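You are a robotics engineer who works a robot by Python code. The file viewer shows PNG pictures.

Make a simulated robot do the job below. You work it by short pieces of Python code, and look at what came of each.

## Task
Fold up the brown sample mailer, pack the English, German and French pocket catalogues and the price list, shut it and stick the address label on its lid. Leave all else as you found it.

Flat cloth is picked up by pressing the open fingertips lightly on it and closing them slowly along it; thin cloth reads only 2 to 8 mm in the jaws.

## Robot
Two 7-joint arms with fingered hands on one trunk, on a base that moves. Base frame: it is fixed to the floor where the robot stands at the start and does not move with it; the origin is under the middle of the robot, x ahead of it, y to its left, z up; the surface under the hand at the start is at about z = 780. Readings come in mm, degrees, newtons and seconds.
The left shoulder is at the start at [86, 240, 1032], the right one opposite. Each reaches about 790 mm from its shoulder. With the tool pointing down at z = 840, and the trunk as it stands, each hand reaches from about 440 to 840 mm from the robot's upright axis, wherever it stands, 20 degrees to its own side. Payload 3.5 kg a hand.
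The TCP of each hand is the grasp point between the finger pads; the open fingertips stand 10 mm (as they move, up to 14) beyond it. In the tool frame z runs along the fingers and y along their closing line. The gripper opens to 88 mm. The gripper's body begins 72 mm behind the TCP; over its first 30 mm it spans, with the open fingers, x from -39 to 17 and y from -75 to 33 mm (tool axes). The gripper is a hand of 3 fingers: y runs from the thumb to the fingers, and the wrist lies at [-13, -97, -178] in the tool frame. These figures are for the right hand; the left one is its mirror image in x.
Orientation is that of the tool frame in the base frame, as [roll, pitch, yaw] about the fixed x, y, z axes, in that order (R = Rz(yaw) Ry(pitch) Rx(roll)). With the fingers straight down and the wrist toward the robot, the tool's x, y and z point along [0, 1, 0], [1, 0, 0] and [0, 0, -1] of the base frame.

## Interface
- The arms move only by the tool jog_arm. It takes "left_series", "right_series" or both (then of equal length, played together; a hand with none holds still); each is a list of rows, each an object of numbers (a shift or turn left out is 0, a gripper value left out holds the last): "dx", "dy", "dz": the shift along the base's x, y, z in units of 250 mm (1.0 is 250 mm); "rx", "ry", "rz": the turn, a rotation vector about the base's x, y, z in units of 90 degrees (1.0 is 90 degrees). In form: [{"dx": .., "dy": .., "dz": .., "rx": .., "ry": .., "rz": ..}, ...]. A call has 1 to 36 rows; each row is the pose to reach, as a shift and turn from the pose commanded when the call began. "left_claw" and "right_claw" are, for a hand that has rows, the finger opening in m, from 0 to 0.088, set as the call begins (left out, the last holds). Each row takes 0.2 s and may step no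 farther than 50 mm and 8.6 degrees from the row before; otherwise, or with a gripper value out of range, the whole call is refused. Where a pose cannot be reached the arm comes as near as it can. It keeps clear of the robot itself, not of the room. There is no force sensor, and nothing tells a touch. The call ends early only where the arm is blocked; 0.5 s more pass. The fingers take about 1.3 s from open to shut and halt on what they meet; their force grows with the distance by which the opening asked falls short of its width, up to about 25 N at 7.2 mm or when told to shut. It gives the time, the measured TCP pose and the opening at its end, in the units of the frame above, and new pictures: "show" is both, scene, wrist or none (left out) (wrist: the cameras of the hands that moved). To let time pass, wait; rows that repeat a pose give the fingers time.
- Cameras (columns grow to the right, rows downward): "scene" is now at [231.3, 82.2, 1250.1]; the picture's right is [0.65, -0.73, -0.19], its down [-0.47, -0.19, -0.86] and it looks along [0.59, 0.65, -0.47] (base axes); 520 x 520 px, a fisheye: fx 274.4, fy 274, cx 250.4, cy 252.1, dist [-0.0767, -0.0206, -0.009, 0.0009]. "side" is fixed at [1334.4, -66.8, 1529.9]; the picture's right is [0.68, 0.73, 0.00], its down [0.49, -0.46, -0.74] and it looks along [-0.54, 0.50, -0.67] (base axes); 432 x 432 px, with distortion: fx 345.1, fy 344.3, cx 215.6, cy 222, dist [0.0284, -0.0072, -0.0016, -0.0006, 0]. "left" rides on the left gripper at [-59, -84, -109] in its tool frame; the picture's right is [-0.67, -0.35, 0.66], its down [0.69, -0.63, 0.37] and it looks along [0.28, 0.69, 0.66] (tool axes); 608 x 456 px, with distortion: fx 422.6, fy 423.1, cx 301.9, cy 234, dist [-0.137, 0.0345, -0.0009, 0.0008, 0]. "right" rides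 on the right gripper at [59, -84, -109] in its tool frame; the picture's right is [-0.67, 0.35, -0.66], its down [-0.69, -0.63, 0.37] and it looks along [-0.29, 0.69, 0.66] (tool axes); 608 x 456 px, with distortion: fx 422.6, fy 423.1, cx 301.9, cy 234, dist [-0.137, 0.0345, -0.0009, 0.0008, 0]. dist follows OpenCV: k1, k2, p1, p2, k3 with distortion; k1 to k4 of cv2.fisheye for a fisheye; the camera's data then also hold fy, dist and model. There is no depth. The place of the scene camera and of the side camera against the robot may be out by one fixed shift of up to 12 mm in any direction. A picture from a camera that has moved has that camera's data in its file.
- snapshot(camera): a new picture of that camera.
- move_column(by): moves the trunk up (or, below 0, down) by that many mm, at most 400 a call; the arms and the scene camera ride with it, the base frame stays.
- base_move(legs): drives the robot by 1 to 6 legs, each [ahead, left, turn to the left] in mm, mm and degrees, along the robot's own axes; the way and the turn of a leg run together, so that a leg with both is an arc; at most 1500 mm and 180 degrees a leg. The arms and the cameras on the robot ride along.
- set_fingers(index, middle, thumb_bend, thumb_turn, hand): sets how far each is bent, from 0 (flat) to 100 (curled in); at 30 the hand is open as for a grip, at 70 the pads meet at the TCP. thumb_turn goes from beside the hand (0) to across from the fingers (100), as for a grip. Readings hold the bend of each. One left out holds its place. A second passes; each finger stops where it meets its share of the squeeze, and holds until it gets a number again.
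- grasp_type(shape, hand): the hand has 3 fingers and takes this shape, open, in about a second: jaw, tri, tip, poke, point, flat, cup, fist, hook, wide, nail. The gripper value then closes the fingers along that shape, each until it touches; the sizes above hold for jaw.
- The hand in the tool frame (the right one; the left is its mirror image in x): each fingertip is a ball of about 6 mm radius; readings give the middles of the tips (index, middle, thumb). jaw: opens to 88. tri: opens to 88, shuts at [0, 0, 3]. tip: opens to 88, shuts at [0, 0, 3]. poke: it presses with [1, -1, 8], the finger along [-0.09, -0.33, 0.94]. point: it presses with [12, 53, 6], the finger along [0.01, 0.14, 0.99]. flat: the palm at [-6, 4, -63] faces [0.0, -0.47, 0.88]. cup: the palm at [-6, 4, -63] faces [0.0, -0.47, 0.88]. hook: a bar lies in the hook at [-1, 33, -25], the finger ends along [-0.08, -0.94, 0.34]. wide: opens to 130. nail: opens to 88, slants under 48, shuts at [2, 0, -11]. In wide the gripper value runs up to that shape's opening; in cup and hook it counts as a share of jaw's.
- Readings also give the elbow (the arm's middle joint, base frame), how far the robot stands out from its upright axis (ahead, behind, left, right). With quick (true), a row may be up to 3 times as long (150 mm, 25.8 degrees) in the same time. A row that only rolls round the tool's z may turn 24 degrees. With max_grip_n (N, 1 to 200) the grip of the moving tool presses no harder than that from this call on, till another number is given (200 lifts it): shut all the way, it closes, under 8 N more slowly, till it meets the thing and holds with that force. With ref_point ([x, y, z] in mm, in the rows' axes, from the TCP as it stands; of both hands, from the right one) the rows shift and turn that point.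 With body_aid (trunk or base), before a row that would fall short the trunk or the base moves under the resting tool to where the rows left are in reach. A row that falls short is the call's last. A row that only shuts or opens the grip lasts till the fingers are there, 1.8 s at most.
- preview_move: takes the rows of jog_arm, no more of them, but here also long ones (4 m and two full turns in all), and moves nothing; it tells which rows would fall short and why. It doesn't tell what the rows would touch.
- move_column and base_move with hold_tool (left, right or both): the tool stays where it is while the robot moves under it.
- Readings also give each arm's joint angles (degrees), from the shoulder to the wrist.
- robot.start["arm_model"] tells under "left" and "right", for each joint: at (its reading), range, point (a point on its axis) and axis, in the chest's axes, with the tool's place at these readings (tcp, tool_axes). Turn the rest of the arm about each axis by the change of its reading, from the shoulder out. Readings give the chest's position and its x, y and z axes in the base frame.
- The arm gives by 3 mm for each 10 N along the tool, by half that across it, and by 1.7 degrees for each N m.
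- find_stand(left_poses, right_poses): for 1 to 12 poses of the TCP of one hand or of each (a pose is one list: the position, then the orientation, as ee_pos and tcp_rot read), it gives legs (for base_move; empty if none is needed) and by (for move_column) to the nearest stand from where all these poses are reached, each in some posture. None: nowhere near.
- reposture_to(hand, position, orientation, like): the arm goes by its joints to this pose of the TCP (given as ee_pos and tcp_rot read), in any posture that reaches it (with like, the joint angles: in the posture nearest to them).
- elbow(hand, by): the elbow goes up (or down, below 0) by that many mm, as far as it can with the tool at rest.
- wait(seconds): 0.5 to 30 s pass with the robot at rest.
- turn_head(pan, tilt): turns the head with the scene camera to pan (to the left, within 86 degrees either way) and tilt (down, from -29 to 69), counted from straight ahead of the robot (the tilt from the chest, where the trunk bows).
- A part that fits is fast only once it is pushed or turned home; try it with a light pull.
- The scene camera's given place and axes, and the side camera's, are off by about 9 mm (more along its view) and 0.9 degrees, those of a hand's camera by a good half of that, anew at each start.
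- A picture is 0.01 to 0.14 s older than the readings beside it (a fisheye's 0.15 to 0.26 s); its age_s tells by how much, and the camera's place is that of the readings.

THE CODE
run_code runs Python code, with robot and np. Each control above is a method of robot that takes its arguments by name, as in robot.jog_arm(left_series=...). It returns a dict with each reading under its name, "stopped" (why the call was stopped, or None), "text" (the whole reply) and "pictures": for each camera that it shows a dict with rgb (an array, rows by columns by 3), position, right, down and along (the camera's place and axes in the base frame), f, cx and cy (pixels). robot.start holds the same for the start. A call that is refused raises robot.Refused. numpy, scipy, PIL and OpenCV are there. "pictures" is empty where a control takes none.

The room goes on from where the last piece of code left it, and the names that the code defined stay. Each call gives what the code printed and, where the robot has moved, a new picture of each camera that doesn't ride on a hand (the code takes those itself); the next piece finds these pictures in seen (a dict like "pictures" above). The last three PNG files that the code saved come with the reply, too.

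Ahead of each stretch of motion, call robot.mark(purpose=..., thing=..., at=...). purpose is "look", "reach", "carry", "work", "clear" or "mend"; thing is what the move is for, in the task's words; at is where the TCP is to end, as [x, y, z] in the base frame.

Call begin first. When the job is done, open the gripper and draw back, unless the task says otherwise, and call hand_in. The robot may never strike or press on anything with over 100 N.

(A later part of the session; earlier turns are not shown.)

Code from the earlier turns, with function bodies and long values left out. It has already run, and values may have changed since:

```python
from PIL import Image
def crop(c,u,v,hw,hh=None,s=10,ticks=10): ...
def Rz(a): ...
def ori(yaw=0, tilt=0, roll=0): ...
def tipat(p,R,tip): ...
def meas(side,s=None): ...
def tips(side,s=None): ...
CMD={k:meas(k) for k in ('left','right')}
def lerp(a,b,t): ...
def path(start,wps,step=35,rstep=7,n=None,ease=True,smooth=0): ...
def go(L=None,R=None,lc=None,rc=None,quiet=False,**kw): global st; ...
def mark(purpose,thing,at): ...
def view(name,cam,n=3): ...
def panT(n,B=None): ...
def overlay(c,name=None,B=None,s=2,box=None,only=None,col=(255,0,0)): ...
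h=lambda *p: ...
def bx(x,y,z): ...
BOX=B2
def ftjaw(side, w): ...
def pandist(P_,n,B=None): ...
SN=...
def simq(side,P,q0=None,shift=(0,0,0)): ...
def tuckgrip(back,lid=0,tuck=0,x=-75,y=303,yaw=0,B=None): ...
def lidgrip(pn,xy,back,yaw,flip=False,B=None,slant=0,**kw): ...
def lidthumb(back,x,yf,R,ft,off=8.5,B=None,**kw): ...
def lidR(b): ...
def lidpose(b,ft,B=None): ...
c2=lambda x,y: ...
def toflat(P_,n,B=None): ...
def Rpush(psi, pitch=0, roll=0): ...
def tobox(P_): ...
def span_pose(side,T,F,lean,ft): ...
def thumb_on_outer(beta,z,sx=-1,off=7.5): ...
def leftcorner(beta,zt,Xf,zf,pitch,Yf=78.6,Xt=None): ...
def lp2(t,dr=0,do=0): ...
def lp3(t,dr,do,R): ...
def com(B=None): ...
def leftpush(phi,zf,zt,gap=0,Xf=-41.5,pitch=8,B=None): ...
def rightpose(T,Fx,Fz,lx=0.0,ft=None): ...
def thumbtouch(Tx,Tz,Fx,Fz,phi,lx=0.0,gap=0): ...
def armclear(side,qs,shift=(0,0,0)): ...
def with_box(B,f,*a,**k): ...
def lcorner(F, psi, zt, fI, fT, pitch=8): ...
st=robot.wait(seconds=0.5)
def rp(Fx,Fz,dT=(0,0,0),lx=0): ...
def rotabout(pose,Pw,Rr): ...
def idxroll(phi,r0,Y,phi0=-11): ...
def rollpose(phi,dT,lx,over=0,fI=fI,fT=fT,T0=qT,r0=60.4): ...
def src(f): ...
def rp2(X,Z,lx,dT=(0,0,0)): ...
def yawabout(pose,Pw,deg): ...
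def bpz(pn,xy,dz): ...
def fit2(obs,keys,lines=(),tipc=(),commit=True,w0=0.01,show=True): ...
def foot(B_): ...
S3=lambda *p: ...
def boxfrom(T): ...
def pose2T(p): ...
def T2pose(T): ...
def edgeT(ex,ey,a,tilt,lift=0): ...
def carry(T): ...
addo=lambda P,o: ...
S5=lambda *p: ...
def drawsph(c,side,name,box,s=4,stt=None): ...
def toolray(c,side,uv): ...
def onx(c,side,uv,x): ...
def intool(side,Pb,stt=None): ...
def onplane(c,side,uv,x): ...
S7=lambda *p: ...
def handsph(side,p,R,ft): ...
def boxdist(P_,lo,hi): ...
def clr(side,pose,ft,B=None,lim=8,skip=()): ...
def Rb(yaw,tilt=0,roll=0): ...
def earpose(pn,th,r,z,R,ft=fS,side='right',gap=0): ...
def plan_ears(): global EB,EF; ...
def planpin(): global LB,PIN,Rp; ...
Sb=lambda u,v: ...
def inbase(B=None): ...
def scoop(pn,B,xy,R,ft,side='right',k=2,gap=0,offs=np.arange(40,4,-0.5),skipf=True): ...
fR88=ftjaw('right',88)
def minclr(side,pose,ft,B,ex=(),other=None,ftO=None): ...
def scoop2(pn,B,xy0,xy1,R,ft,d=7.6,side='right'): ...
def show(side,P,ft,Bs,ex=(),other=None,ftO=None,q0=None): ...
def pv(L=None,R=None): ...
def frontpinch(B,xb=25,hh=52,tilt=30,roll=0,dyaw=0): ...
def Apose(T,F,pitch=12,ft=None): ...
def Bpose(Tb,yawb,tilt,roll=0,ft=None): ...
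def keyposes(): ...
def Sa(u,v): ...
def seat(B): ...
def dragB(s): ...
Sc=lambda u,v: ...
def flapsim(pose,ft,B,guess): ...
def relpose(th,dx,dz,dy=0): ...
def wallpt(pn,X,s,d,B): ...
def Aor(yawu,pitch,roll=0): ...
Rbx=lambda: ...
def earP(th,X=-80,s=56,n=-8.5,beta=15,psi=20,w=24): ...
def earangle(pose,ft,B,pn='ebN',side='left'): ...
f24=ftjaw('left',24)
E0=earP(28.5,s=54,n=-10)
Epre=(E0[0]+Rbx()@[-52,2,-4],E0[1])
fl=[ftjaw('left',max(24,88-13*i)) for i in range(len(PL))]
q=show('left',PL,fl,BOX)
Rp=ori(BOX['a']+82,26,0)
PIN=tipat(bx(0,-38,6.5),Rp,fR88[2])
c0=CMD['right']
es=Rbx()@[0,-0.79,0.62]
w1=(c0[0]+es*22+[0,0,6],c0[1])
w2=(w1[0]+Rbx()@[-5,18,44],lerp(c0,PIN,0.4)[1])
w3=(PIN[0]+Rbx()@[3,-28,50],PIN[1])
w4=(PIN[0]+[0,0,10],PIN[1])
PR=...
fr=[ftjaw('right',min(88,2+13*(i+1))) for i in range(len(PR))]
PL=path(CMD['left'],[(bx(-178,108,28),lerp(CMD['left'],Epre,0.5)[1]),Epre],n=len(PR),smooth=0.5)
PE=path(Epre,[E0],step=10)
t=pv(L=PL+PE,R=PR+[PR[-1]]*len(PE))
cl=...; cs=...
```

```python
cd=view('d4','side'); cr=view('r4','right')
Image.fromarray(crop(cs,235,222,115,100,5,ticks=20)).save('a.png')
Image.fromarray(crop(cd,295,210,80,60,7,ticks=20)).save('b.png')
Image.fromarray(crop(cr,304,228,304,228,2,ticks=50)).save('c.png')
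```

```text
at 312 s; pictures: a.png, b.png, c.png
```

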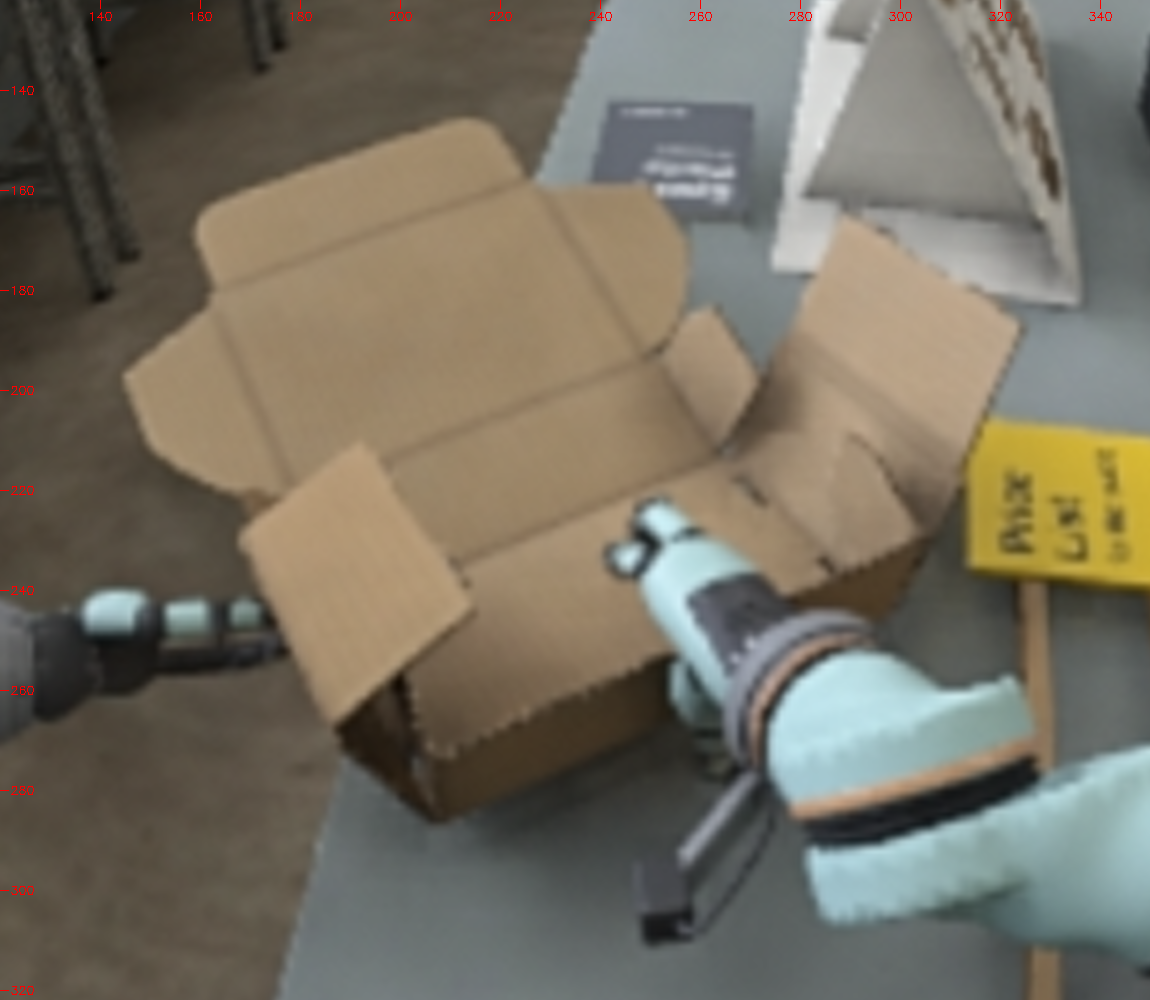

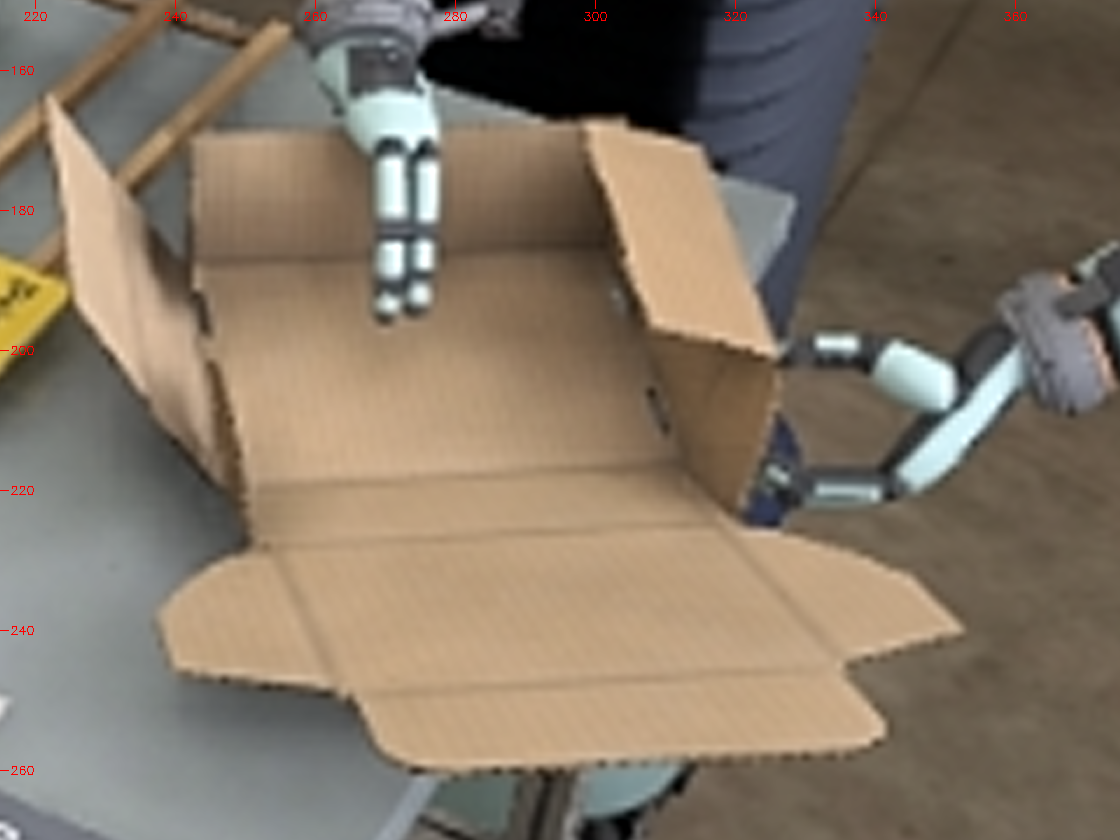

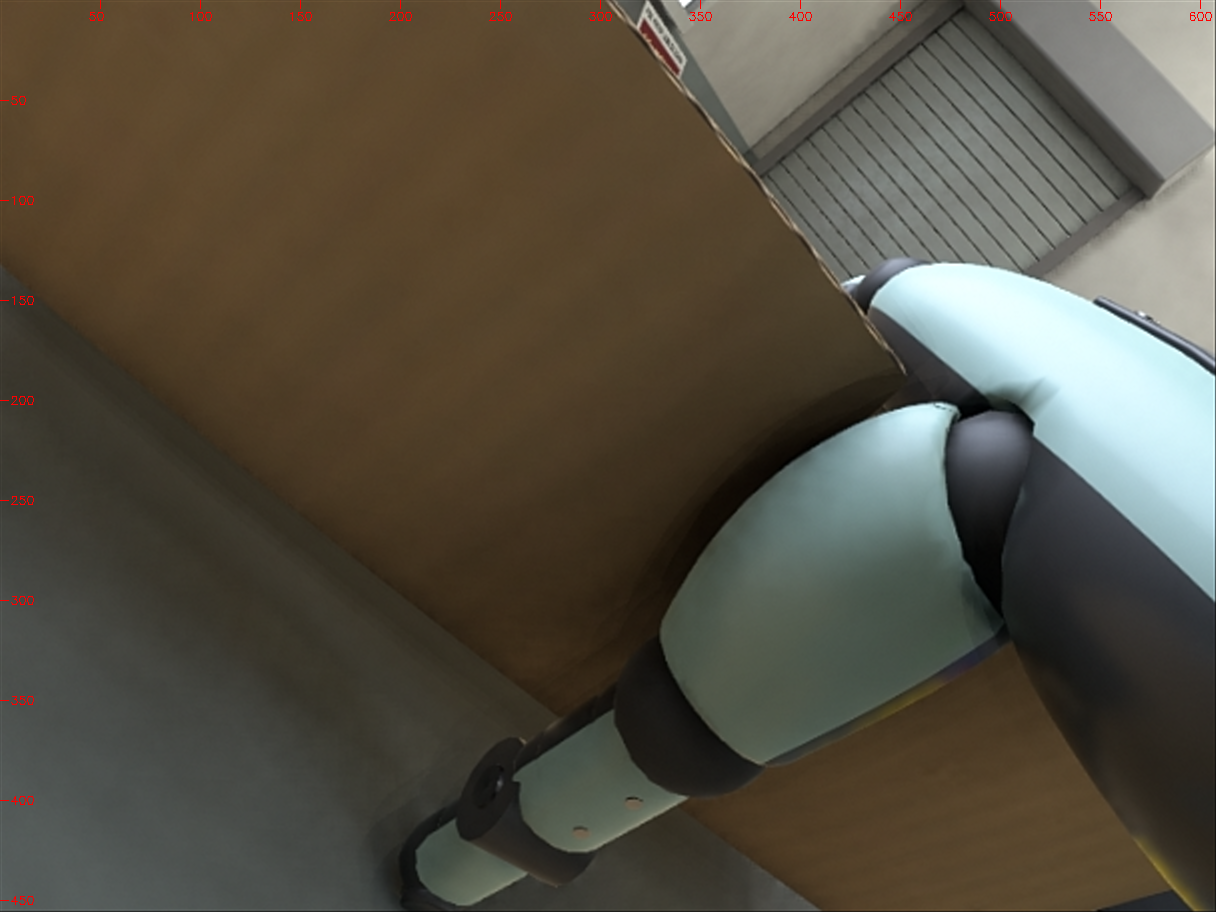

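```python
Sd=lambda u,v:(215+u/7,150+v/7)
BOX.update(x=-15,y=38,front=85)
obs=[(cs,('outN',(-109.7,-72.5),-1),Sa(438,825)),(cs,('base',(109.7,71.3),0),Sa(718,455)),
(cs,('inF',(254.2,66),0),Sa(846,214)),(cs,('inF',(254.2,-66),0),Sa(1024,322)),(cs,('dF',(160,252),0),Sa(644,183)),(cs,('dN',(-160,252),0),Sa(123,378)),
(cs,('inN',(-254.2,-66),-2),Sa(473,608)),(cs,('inN',(-254.2,66),-2),Sa(361,442)),(cs,('outN',(-179.7,-72.5),-1),Sa(334,735)),(cs,('front',(108.2,-140.5),0),Sa(922,538)),(cs,('front',(-108.2,-140.5),0),Sa(428,762)),(cs,('ebF',(174.7,124),0),Sa(712,305)),
(cd,('front',(108.2,-140.5),0),Sd(191,137)),(cd,('base',(109.7,-71.3),0),Sd(198,265)),(cd,('inN',(-254.2,66),-1),Sd(648,328)),(cd,('inF',(254.2,-66),0),Sd(49,93)),(cd,('dN',(-160,252),0),Sd(965,630)),(cd,('dF',(160,252),0),Sd(174,668)),(cd,('base',(-109.7,71.3),0),Sd(682,462)),(cd,('base',(109.7,71.3),0),Sd(243,488)),
(cl,('outN',(-109.7,72.5),-2),h(640,490)),(cl,('outN',(-179.7,72.5),-1),h(835,515)),(cl,('inN',(-254.2,66),-1),h(1140,542)),(cl,('ebN',(-174.7,124),-1),h(959,429)),(cl,('ebN',(-150,137),-1),h(892,291)),(cl,('ebN',(-108.2,139.5),-1),h(768,207)),(cl,('back',(108.2,141.3),0),h(1092,320)),(cl,('base',(109.7,71.3),0),h(1017,475))]
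B=fit2(obs,['x','y','a','roll','pitch','dz','front','back','lid','outN','spN','inN','ebN','outF','spF','ebF'])
overlay(cs,'a.png',BOX,5,(120,122,350,322)); overlay(cl,'b.png',BOX,2); overlay(cr,'c.png',BOX,2);
print([tobox(t).round() for t in tips('right')],[tobox(t).round() for t in tips('left')], com(BOX), bx(*com(BOX)[0]))
print(clr('right',meas('right'),fR88,BOX),clr('left',meas('left'),f24,BOX))
```

```text
{'x': -25.1, 'y': 29.8, 'a': -55.0, 'roll': -9.9, 'pitch': -0.3, 'dz': 12.7, 'front': 66.6, 'back': 29.9, 'lid': -2.0, 'outN': 68.8, 'spN': 8.7, 'inN': 84.5, 'ebN': 72.5, 'outF': 55.7, 'spF': -0.6, 'ebF': 80.6} resid [[0.9, 0.2], [1.1, 0.2], [-0.7, -0.6], [-0.4, 0.1], [0.2, -0.2], [-0.5, 0.2], [0.1, 0.6], [-0.5, 0.5], [1.8, 2.0], [0.4, -0.9], [1.3, -0.2], [0.0, 0.0], [-0.2, -0.0], [-2.2, 0.2], [0.3, 0.1], [-1.0, 0.7], [-0.2, -0.6], [0.6, 0.7], [0.5, 0.3], [-2.7, 0.1], [-2.1, 2.0], [0.0, 0.7], [0.2, -1.6], [-0.1, 0.1], [0.9, -2.2], [0.1, -0.3], [3.1, 1.5], [-2.8, 0.8]] []
[array([11.,  1., 45.]), array([25.,  1., 44.]), array([  8., -89.,   4.])] [array([-130.,   72.,   18.]), array([-135.,   60.,   12.]), array([-143.,   50.,   48.])] (array([ 4.1, 75. , 46.1]), 169406.2196392822) [ 38.7  69.5 828.5]
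['front:thenar:-7', 'table:t_tip:-0'] ['outN:t_tip:5']
at 312 s; pictures: a.png, b.png, c.png
```

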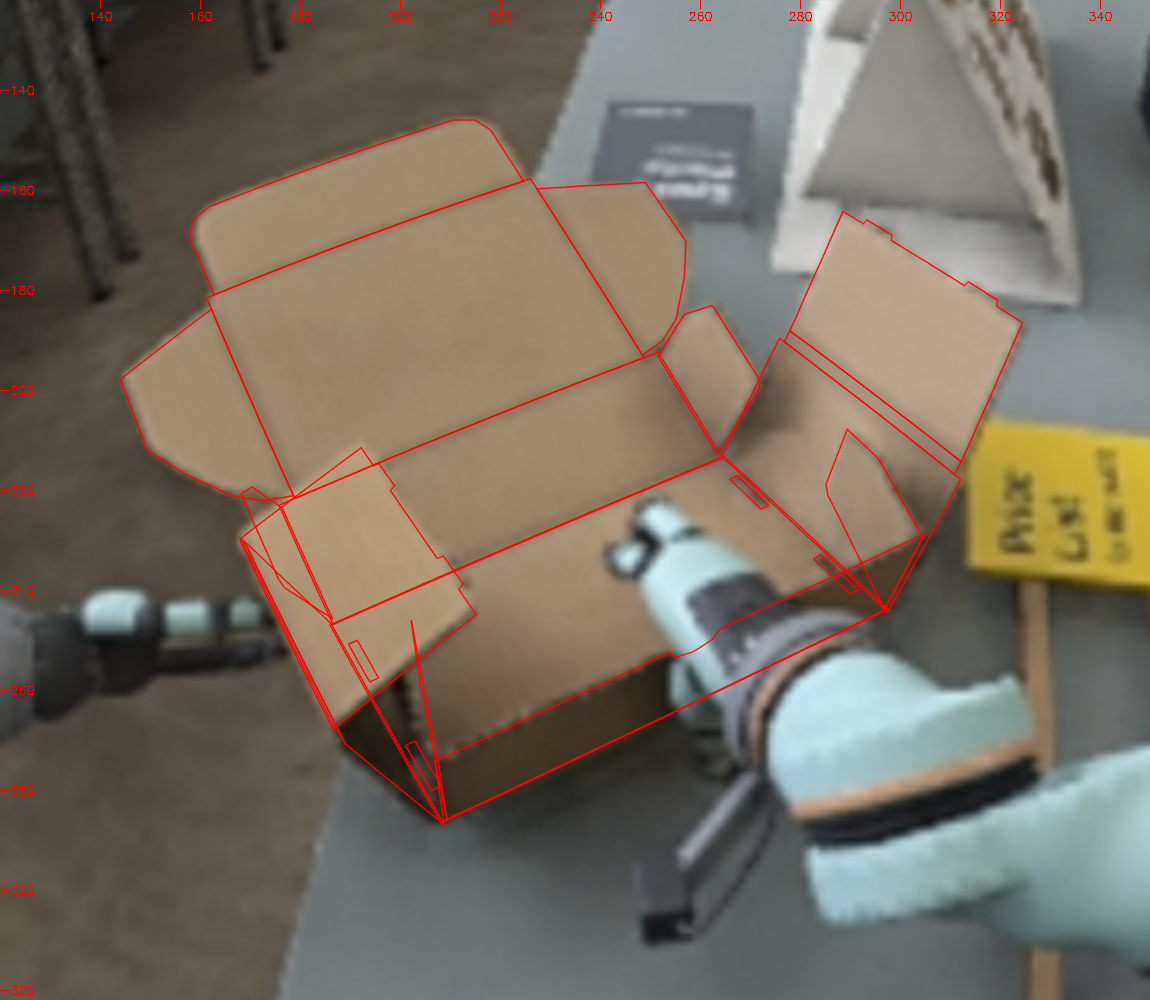

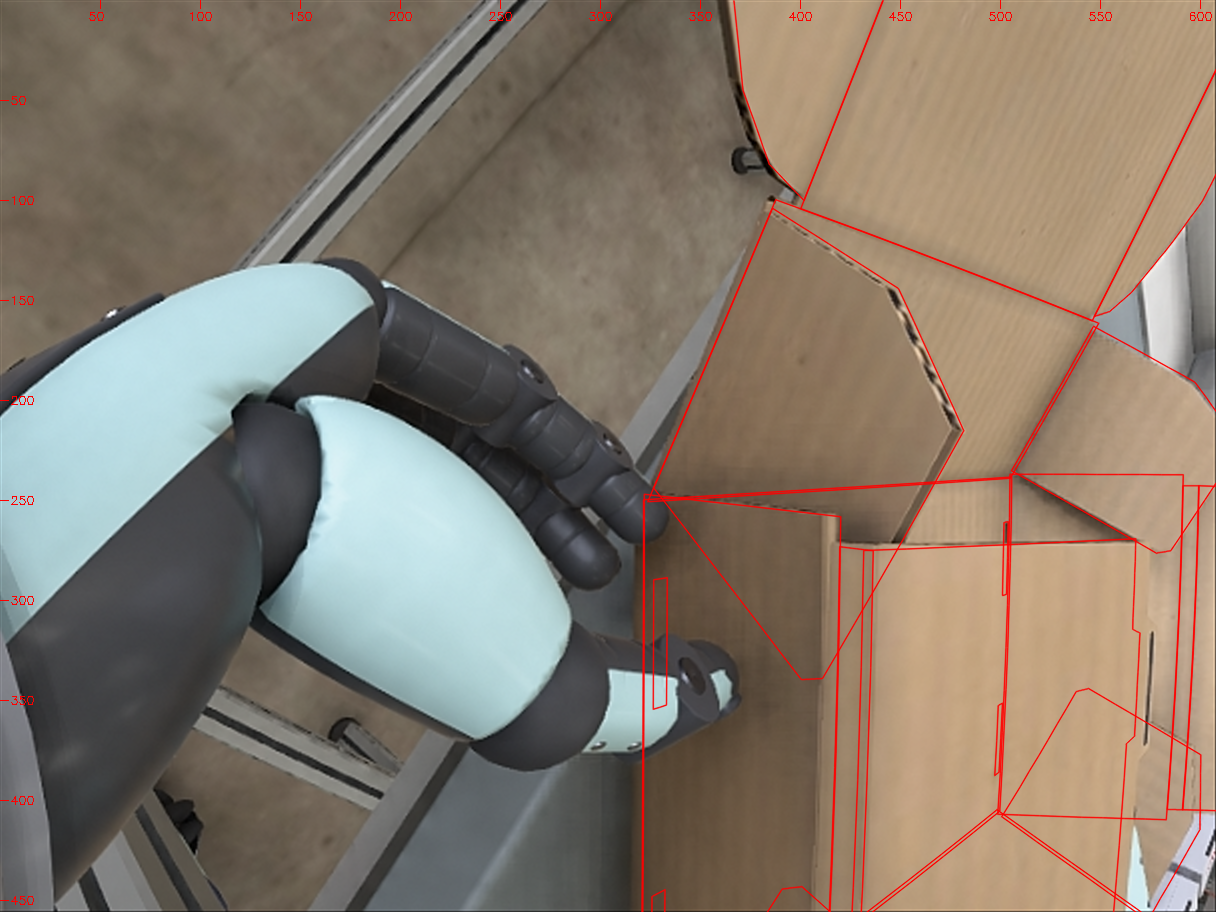

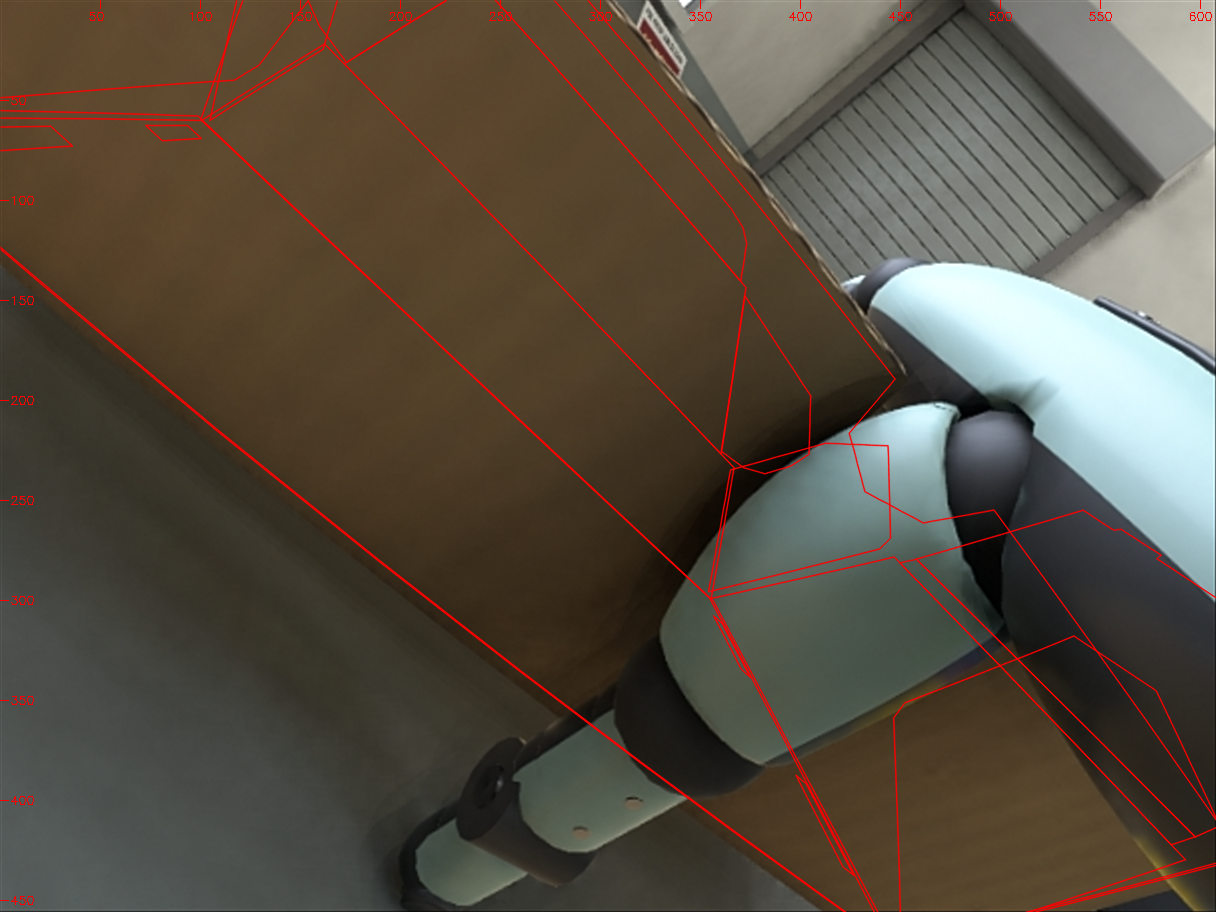

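```python
Btilt=dict(BOX)
Bflat=dict(BOX,roll=0,pitch=0,dz=0,front=45); sh=Rbx()@[0,-10,0]; Bflat['x']+=sh[0]; Bflat['y']+=sh[1]
fRn=np.array(st['right_fingertips']); fm=(fR88[0]+fR88[1])/2
PIN=tipat(bx(14,-50,6),ori(BOX['a']+86,-7,0),fm)
c0=(meas('right')[0]-[2.6,-0.1,0.5],CMD['right'][1])
PR=path(c0,[(lerp(c0,PIN,0.5)[0]+[0,0,4],lerp(c0,PIN,0.5)[1]),(PIN[0]+[0,0,1],PIN[1])],n=7)+[(PIN[0]+[0,0,-4.5],PIN[1])]
for p in PR:
    c_,r_=handsph('right',p[0],p[1],fR88); print([tobox(c_[SN.index(n)]).round().tolist() for n in ('i_tip','t_tip','thenar','b4')],clr('right',p,fR88,Btilt,lim=3))
print(clr('right',PIN,fR88,Bflat))
E0=with_box(Bflat,earP,29.5,s=54,n=-10); Epre=(E0[0]+Rbx()@[-56,2,-4],E0[1])
PL=path(CMD['left'],[(CMD['left'][0]+Rbx()@[-8,14,0],CMD['left'][1]),Epre],n=8,smooth=0.4)
q=show('left',PL,f24,Btilt); print(clr('left',Epre,f24,Bflat,lim=20))
show('left',[E0],f24,Bflat,q0=q)
print(pv(L=PL,R=PR))
```

```text
[[9.0, -5.0, 43.0], [5.0, -96.0, 5.0], [0.0, -101.0, 76.0], [3.0, -91.0, 105.0]] ['front:thenar:-3', 'table:t_tip:1']
[[9.0, -12.0, 38.0], [5.0, -106.0, 9.0], [1.0, -105.0, 80.0], [4.0, -92.0, 108.0]] ['front:thenar:0']
[[8.0, -19.0, 33.0], [5.0, -117.0, 13.0], [1.0, -108.0, 83.0], [5.0, -93.0, 110.0]] []
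[[8.0, -28.0, 27.0], [5.0, -126.0, 16.0], [2.0, -111.0, 85.0], [5.0, -93.0, 111.0]] ['base:m_tip:2']
[[8.0, -36.0, 19.0], [5.0, -135.0, 18.0], [3.0, -114.0, 85.0], [6.0, -93.0, 109.0]] ['base:i_tip:-6', 'front:m_mc:2']
[[7.0, -45.0, 11.0], [5.0, -144.0, 20.0], [3.0, -116.0, 85.0], [7.0, -93.0, 106.0]] ['base:i4:-4', 'front:m_mc:-1']
[[7.0, -50.0, 8.0], [5.0, -148.0, 21.0], [3.0, -117.0, 84.0], [7.0, -94.0, 105.0]] ['base:i4:-8', 'front:m_mc:-3', 'table:m_tip:3']
[[7.0, -50.0, 2.0], [5.0, -148.0, 15.0], [3.0, -117.0, 79.0], [7.0, -94.0, 99.0]] ['base:i3:-3', 'front:b4:-5', 'table:m_tip:-3']
['base:m_tip:-1', 'front:t2:2', 'table:m_tip:2']
0 [-53. 183. 811.] (7.9, 'outN:t_tip') [  85.   67. -125.   86.   45.   41.  159.] err 0
1 [-50. 189. 811.] (10.2, 'outN:t_tip') [  85.   67. -126.   85.   44.   42.  160.] err 0
2 [-45. 193. 811.] (10.7, 'outN:t_tip') [  85.   66. -126.   83.   43.   44.  161.] err 0
3 [-39. 198. 812.] (10.8, 'outN:t_tip') [  85.   65. -127.   81.   41.   45.  162.] err 0
4 [-33. 201. 812.] (10.1, 'outN:t_tip') [  86.   64. -128.   78.   40.   47.  164.] err 0
5 [-27. 204. 812.] (11.0, 'outN:t_tip') [  86.   63. -128.   76.   38.   49.  165.] err 0
6 [-21. 207. 812.] (14.3, 'outN:t_tip') [  86.   62. -129.   73.   37.   51.  166.] err 0
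7 [-18. 209. 812.] (16.6, 'outN:t_tip') [  86.   62. -129.   71.   36.   52.  166.] err 0
[]
0 [ 13. 162. 816.] (-3.3, 'ebN:t2') [  88.   55. -130.   69.   41.   48.  169.] err 0
every row is in reach
at 312 s; pictures: scene, side
```

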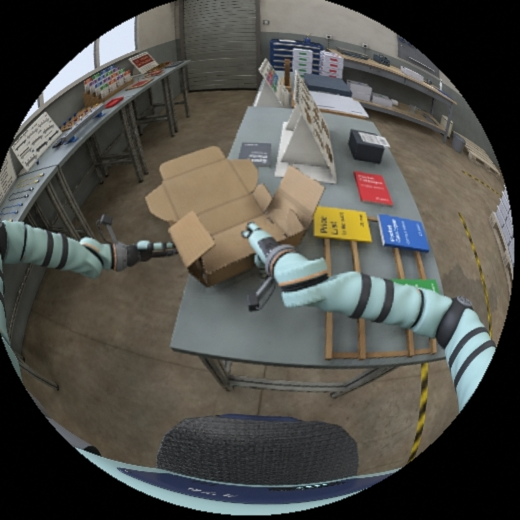

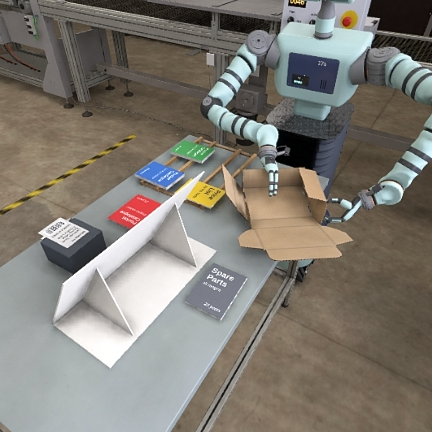

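```python
m_=lerp(c0,PIN,0.5)
PR=path(c0,[(m_[0]+[0,0,-2],m_[1]),(PIN[0]+[0,0,1],PIN[1])],n=7)+[(PIN[0]+[0,0,-4],PIN[1])]
mark('mend','sample mailer: press its floor flat again and pin it',PIN[0])
go(L=PL,R=PR)
BOX.update(Bflat)
cl=view('l5','left'); cs=view('s5','scene'); cd=view('d5','side'); cr=view('r5','right')
overlay(cs,'a.png',BOX,5,(120,122,350,322)); overlay(cl,'b.png',BOX,2); overlay(cr,'c.png',BOX,2);
```

```text
>> left joints allow a turn about the tool's z of: [90.0, -10.0]
  >> right joints allow a turn about the tool's z of: [70.0, -120.0]
left tcp [-16.5 204.8 813.8] off [ 1.  -4.3  1.7] ang 0.2 w 25.2 q [  86.   62. -129.   73.   36.   51.  167.] elbow [-287.  381. 1110.]
    tips [[-1.8, 204.1, 801.2], [-14.1, 201.7, 794.2], [-26.9, 202.9, 830.4]] tool [[-5.3, 18.5, 2.7], [9.1, 17.6, 2.7], [-0.1, -19.6, 0.7]] [59.0, 59.0, 59.0, 100.0]
right tcp [-99.8 -32.3 797. ] off [1.1 1.4 4.1] ang 0.8 w 83.4 q [ 70.  31. -67.  99.  66. -84.  76.] elbow [-242. -359.  991.]
    tips [[-59.5, -2.1, 789.4], [-51.4, -13.8, 789.3], [-142.4, -58.9, 801.5]] tool [[5.3, 50.6, 2.0], [-8.9, 51.6, 2.1], [-0.9, -50.4, 1.0]] [30.0, 29.0, 30.0, 97.0]
at 314 s; pictures: scene, side, a.png, b.png, c.png
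```

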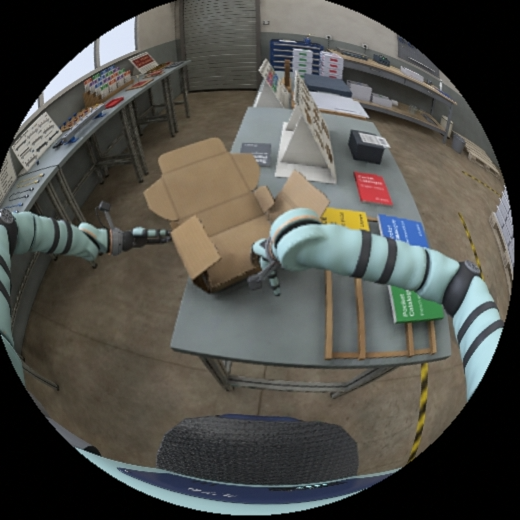

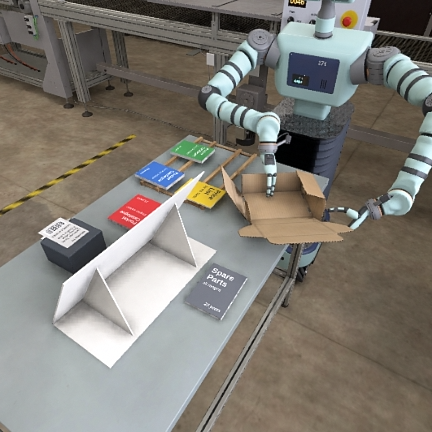

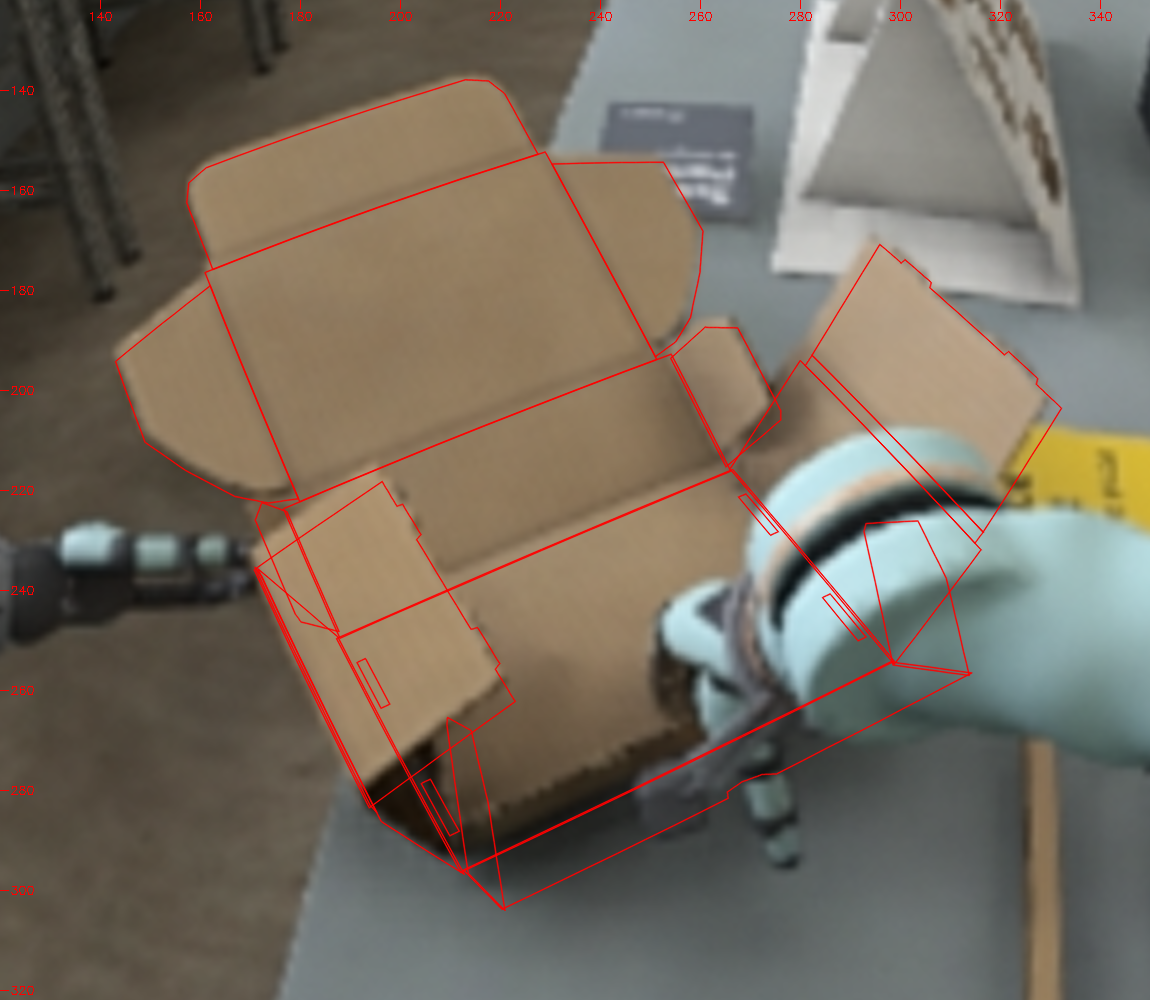

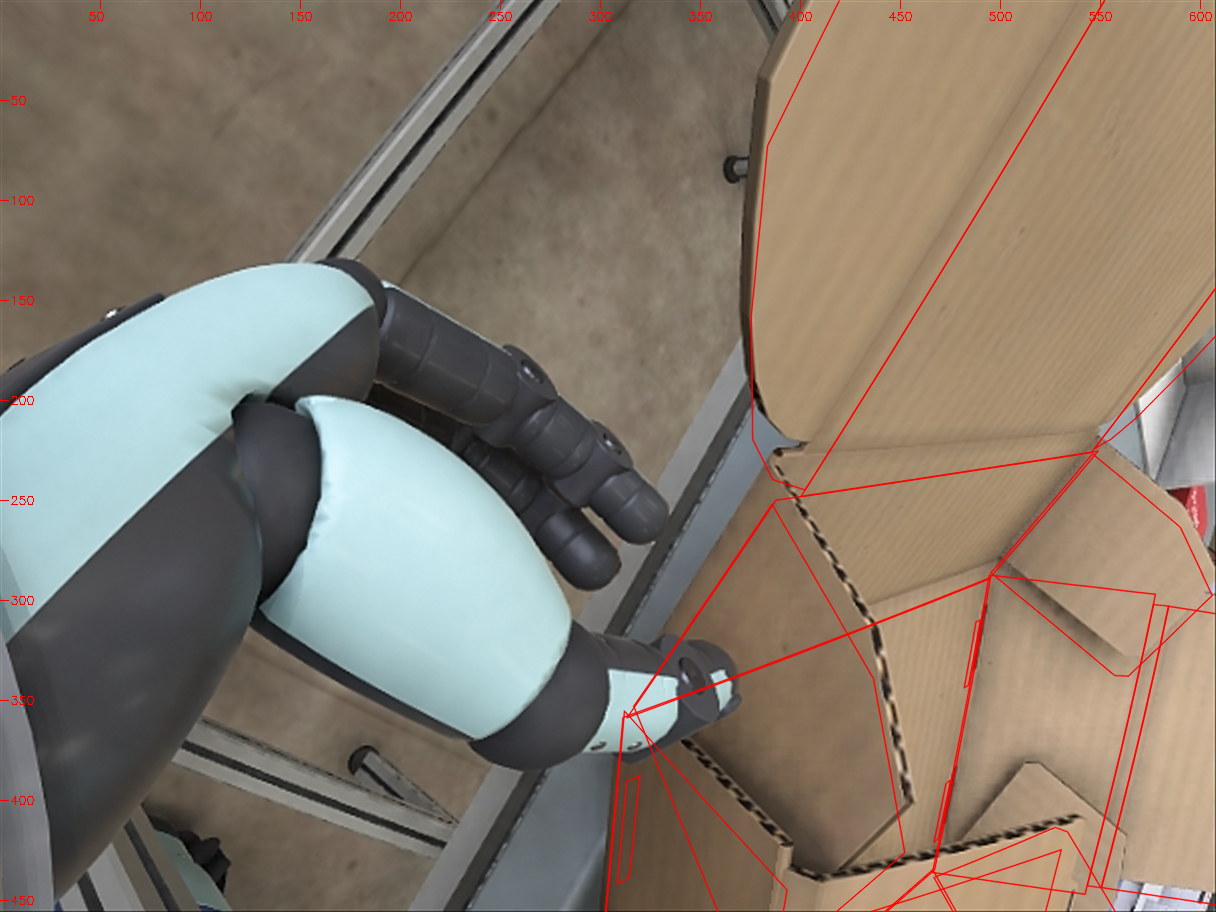

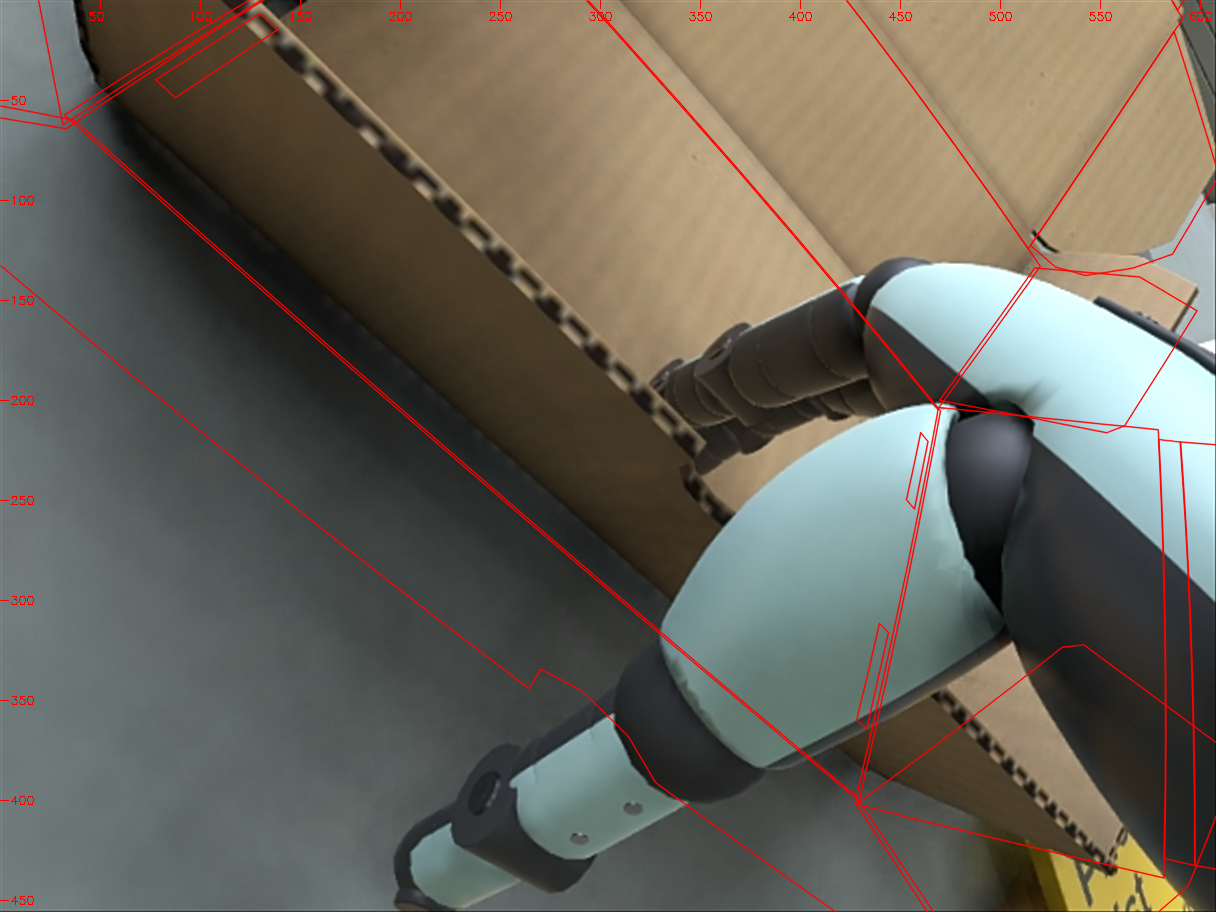

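```python
BOX.update(front=70)
obs=[(cs,('outN',(-109.7,-72.5),-1),Sa(458,858)),(cs,('base',(109.7,71.3),0),Sa(725,463)),
(cs,('inF',(254.2,66),0),Sa(873,236)),(cs,('inF',(254.2,-66),0),Sa(1047,392)),(cs,('dF',(160,252),0),Sa(660,155)),(cs,('dN',(-160,252),0),Sa(115,352)),
(cs,('inN',(-254.2,-66),-2),Sa(507,684)),(cs,('inN',(-254.2,66),-2),Sa(378,462)),
(cl,('outN',(-179.7,72.5),-1),h(793,845)),(cl,('inN',(-254.2,66),-1),h(1080,820)),(cl,('ebN',(-174.7,124),-1),h(911,802)),(cl,('ebN',(-150,137),-1),h(877,625)),(cl,('ebN',(-108.2,139.5),-1),h(778,460)),(cl,('back',(108.2,141.3),0),h(1097,437)),(cl,('base',(109.7,71.3),0),h(1000,558)),
(cr,('front',(108.2,-140.5),-1),h(1112,872)),(cr,('front',(-11,-140.5),-1),h(704,448)),(cr,('base',(-109.7,-72.5),-2),h(98,80)),(cr,('back',(108.2,141.3),0),h(1033,236))]
lines=[(cr,('base',(-109,-71.3),(109,-71.3),-2),h(*p)) for p in ((300,268),(650,580))]+[(cr,('front',(-108,-140.5),(-11,-140.5),-1),h(*p)) for p in ((260,15),(500,252))]
B=fit2(obs,['x','y','a','front','back','lid','outN','spN','inN','ebN','outF','spF'],lines)
overlay(cs,'a.png',BOX,5,(120,122,350,322)); overlay(cl,'b.png',BOX,2); overlay(cr,'c.png',BOX,2);
print([tobox(t).round() for t in tips('right')],[tobox(t).round() for t in tips('left')], com(BOX))
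print(clr('right',meas('right'),np.array(st['right_fingertips']),BOX,lim=20),clr('left',meas('left'),f24,BOX,lim=20))
```

```text
{'x': -26.0, 'y': 30.4, 'a': -55.2, 'front': 68.6, 'back': 30.3, 'lid': -2.6, 'outN': 69.6, 'spN': -4.9, 'inN': 95.7, 'ebN': 72.9, 'outF': 57.1, 'spF': -5.2} resid [[-1.7, 0.1], [-0.7, -0.9], [-0.5, -0.1], [0.4, 0.9], [-1.1, -0.0], [-0.9, -0.2], [-2.3, -0.9], [-2.2, 0.4], [-0.5, -2.2], [0.5, -1.7], [-0.2, 0.4], [0.4, 1.0], [-2.5, -1.9], [2.5, -4.4], [-3.5, -0.8], [-0.3, -3.5], [-3.1, -0.7], [-1.9, 6.4], [4.0, 7.3]] [-1.3, -1.3, -1.0, 0.3]
[array([  8., -46.,   7.]), array([ 22., -46.,   7.]), array([   7., -147.,   19.])] [array([-129.,  119.,   19.]), array([-134.,  108.,   12.]), array([-142.,   98.,   48.])] (array([ 4.2, 68.2, 46. ]), 169406.2196392822)
['base:m_tip:1', 'front:thenar:9', 'table:m_tip:3'] ['back:i_tip:16', 'ebN:t_tip:15']
at 314 s; pictures: a.png, b.png, c.png
```

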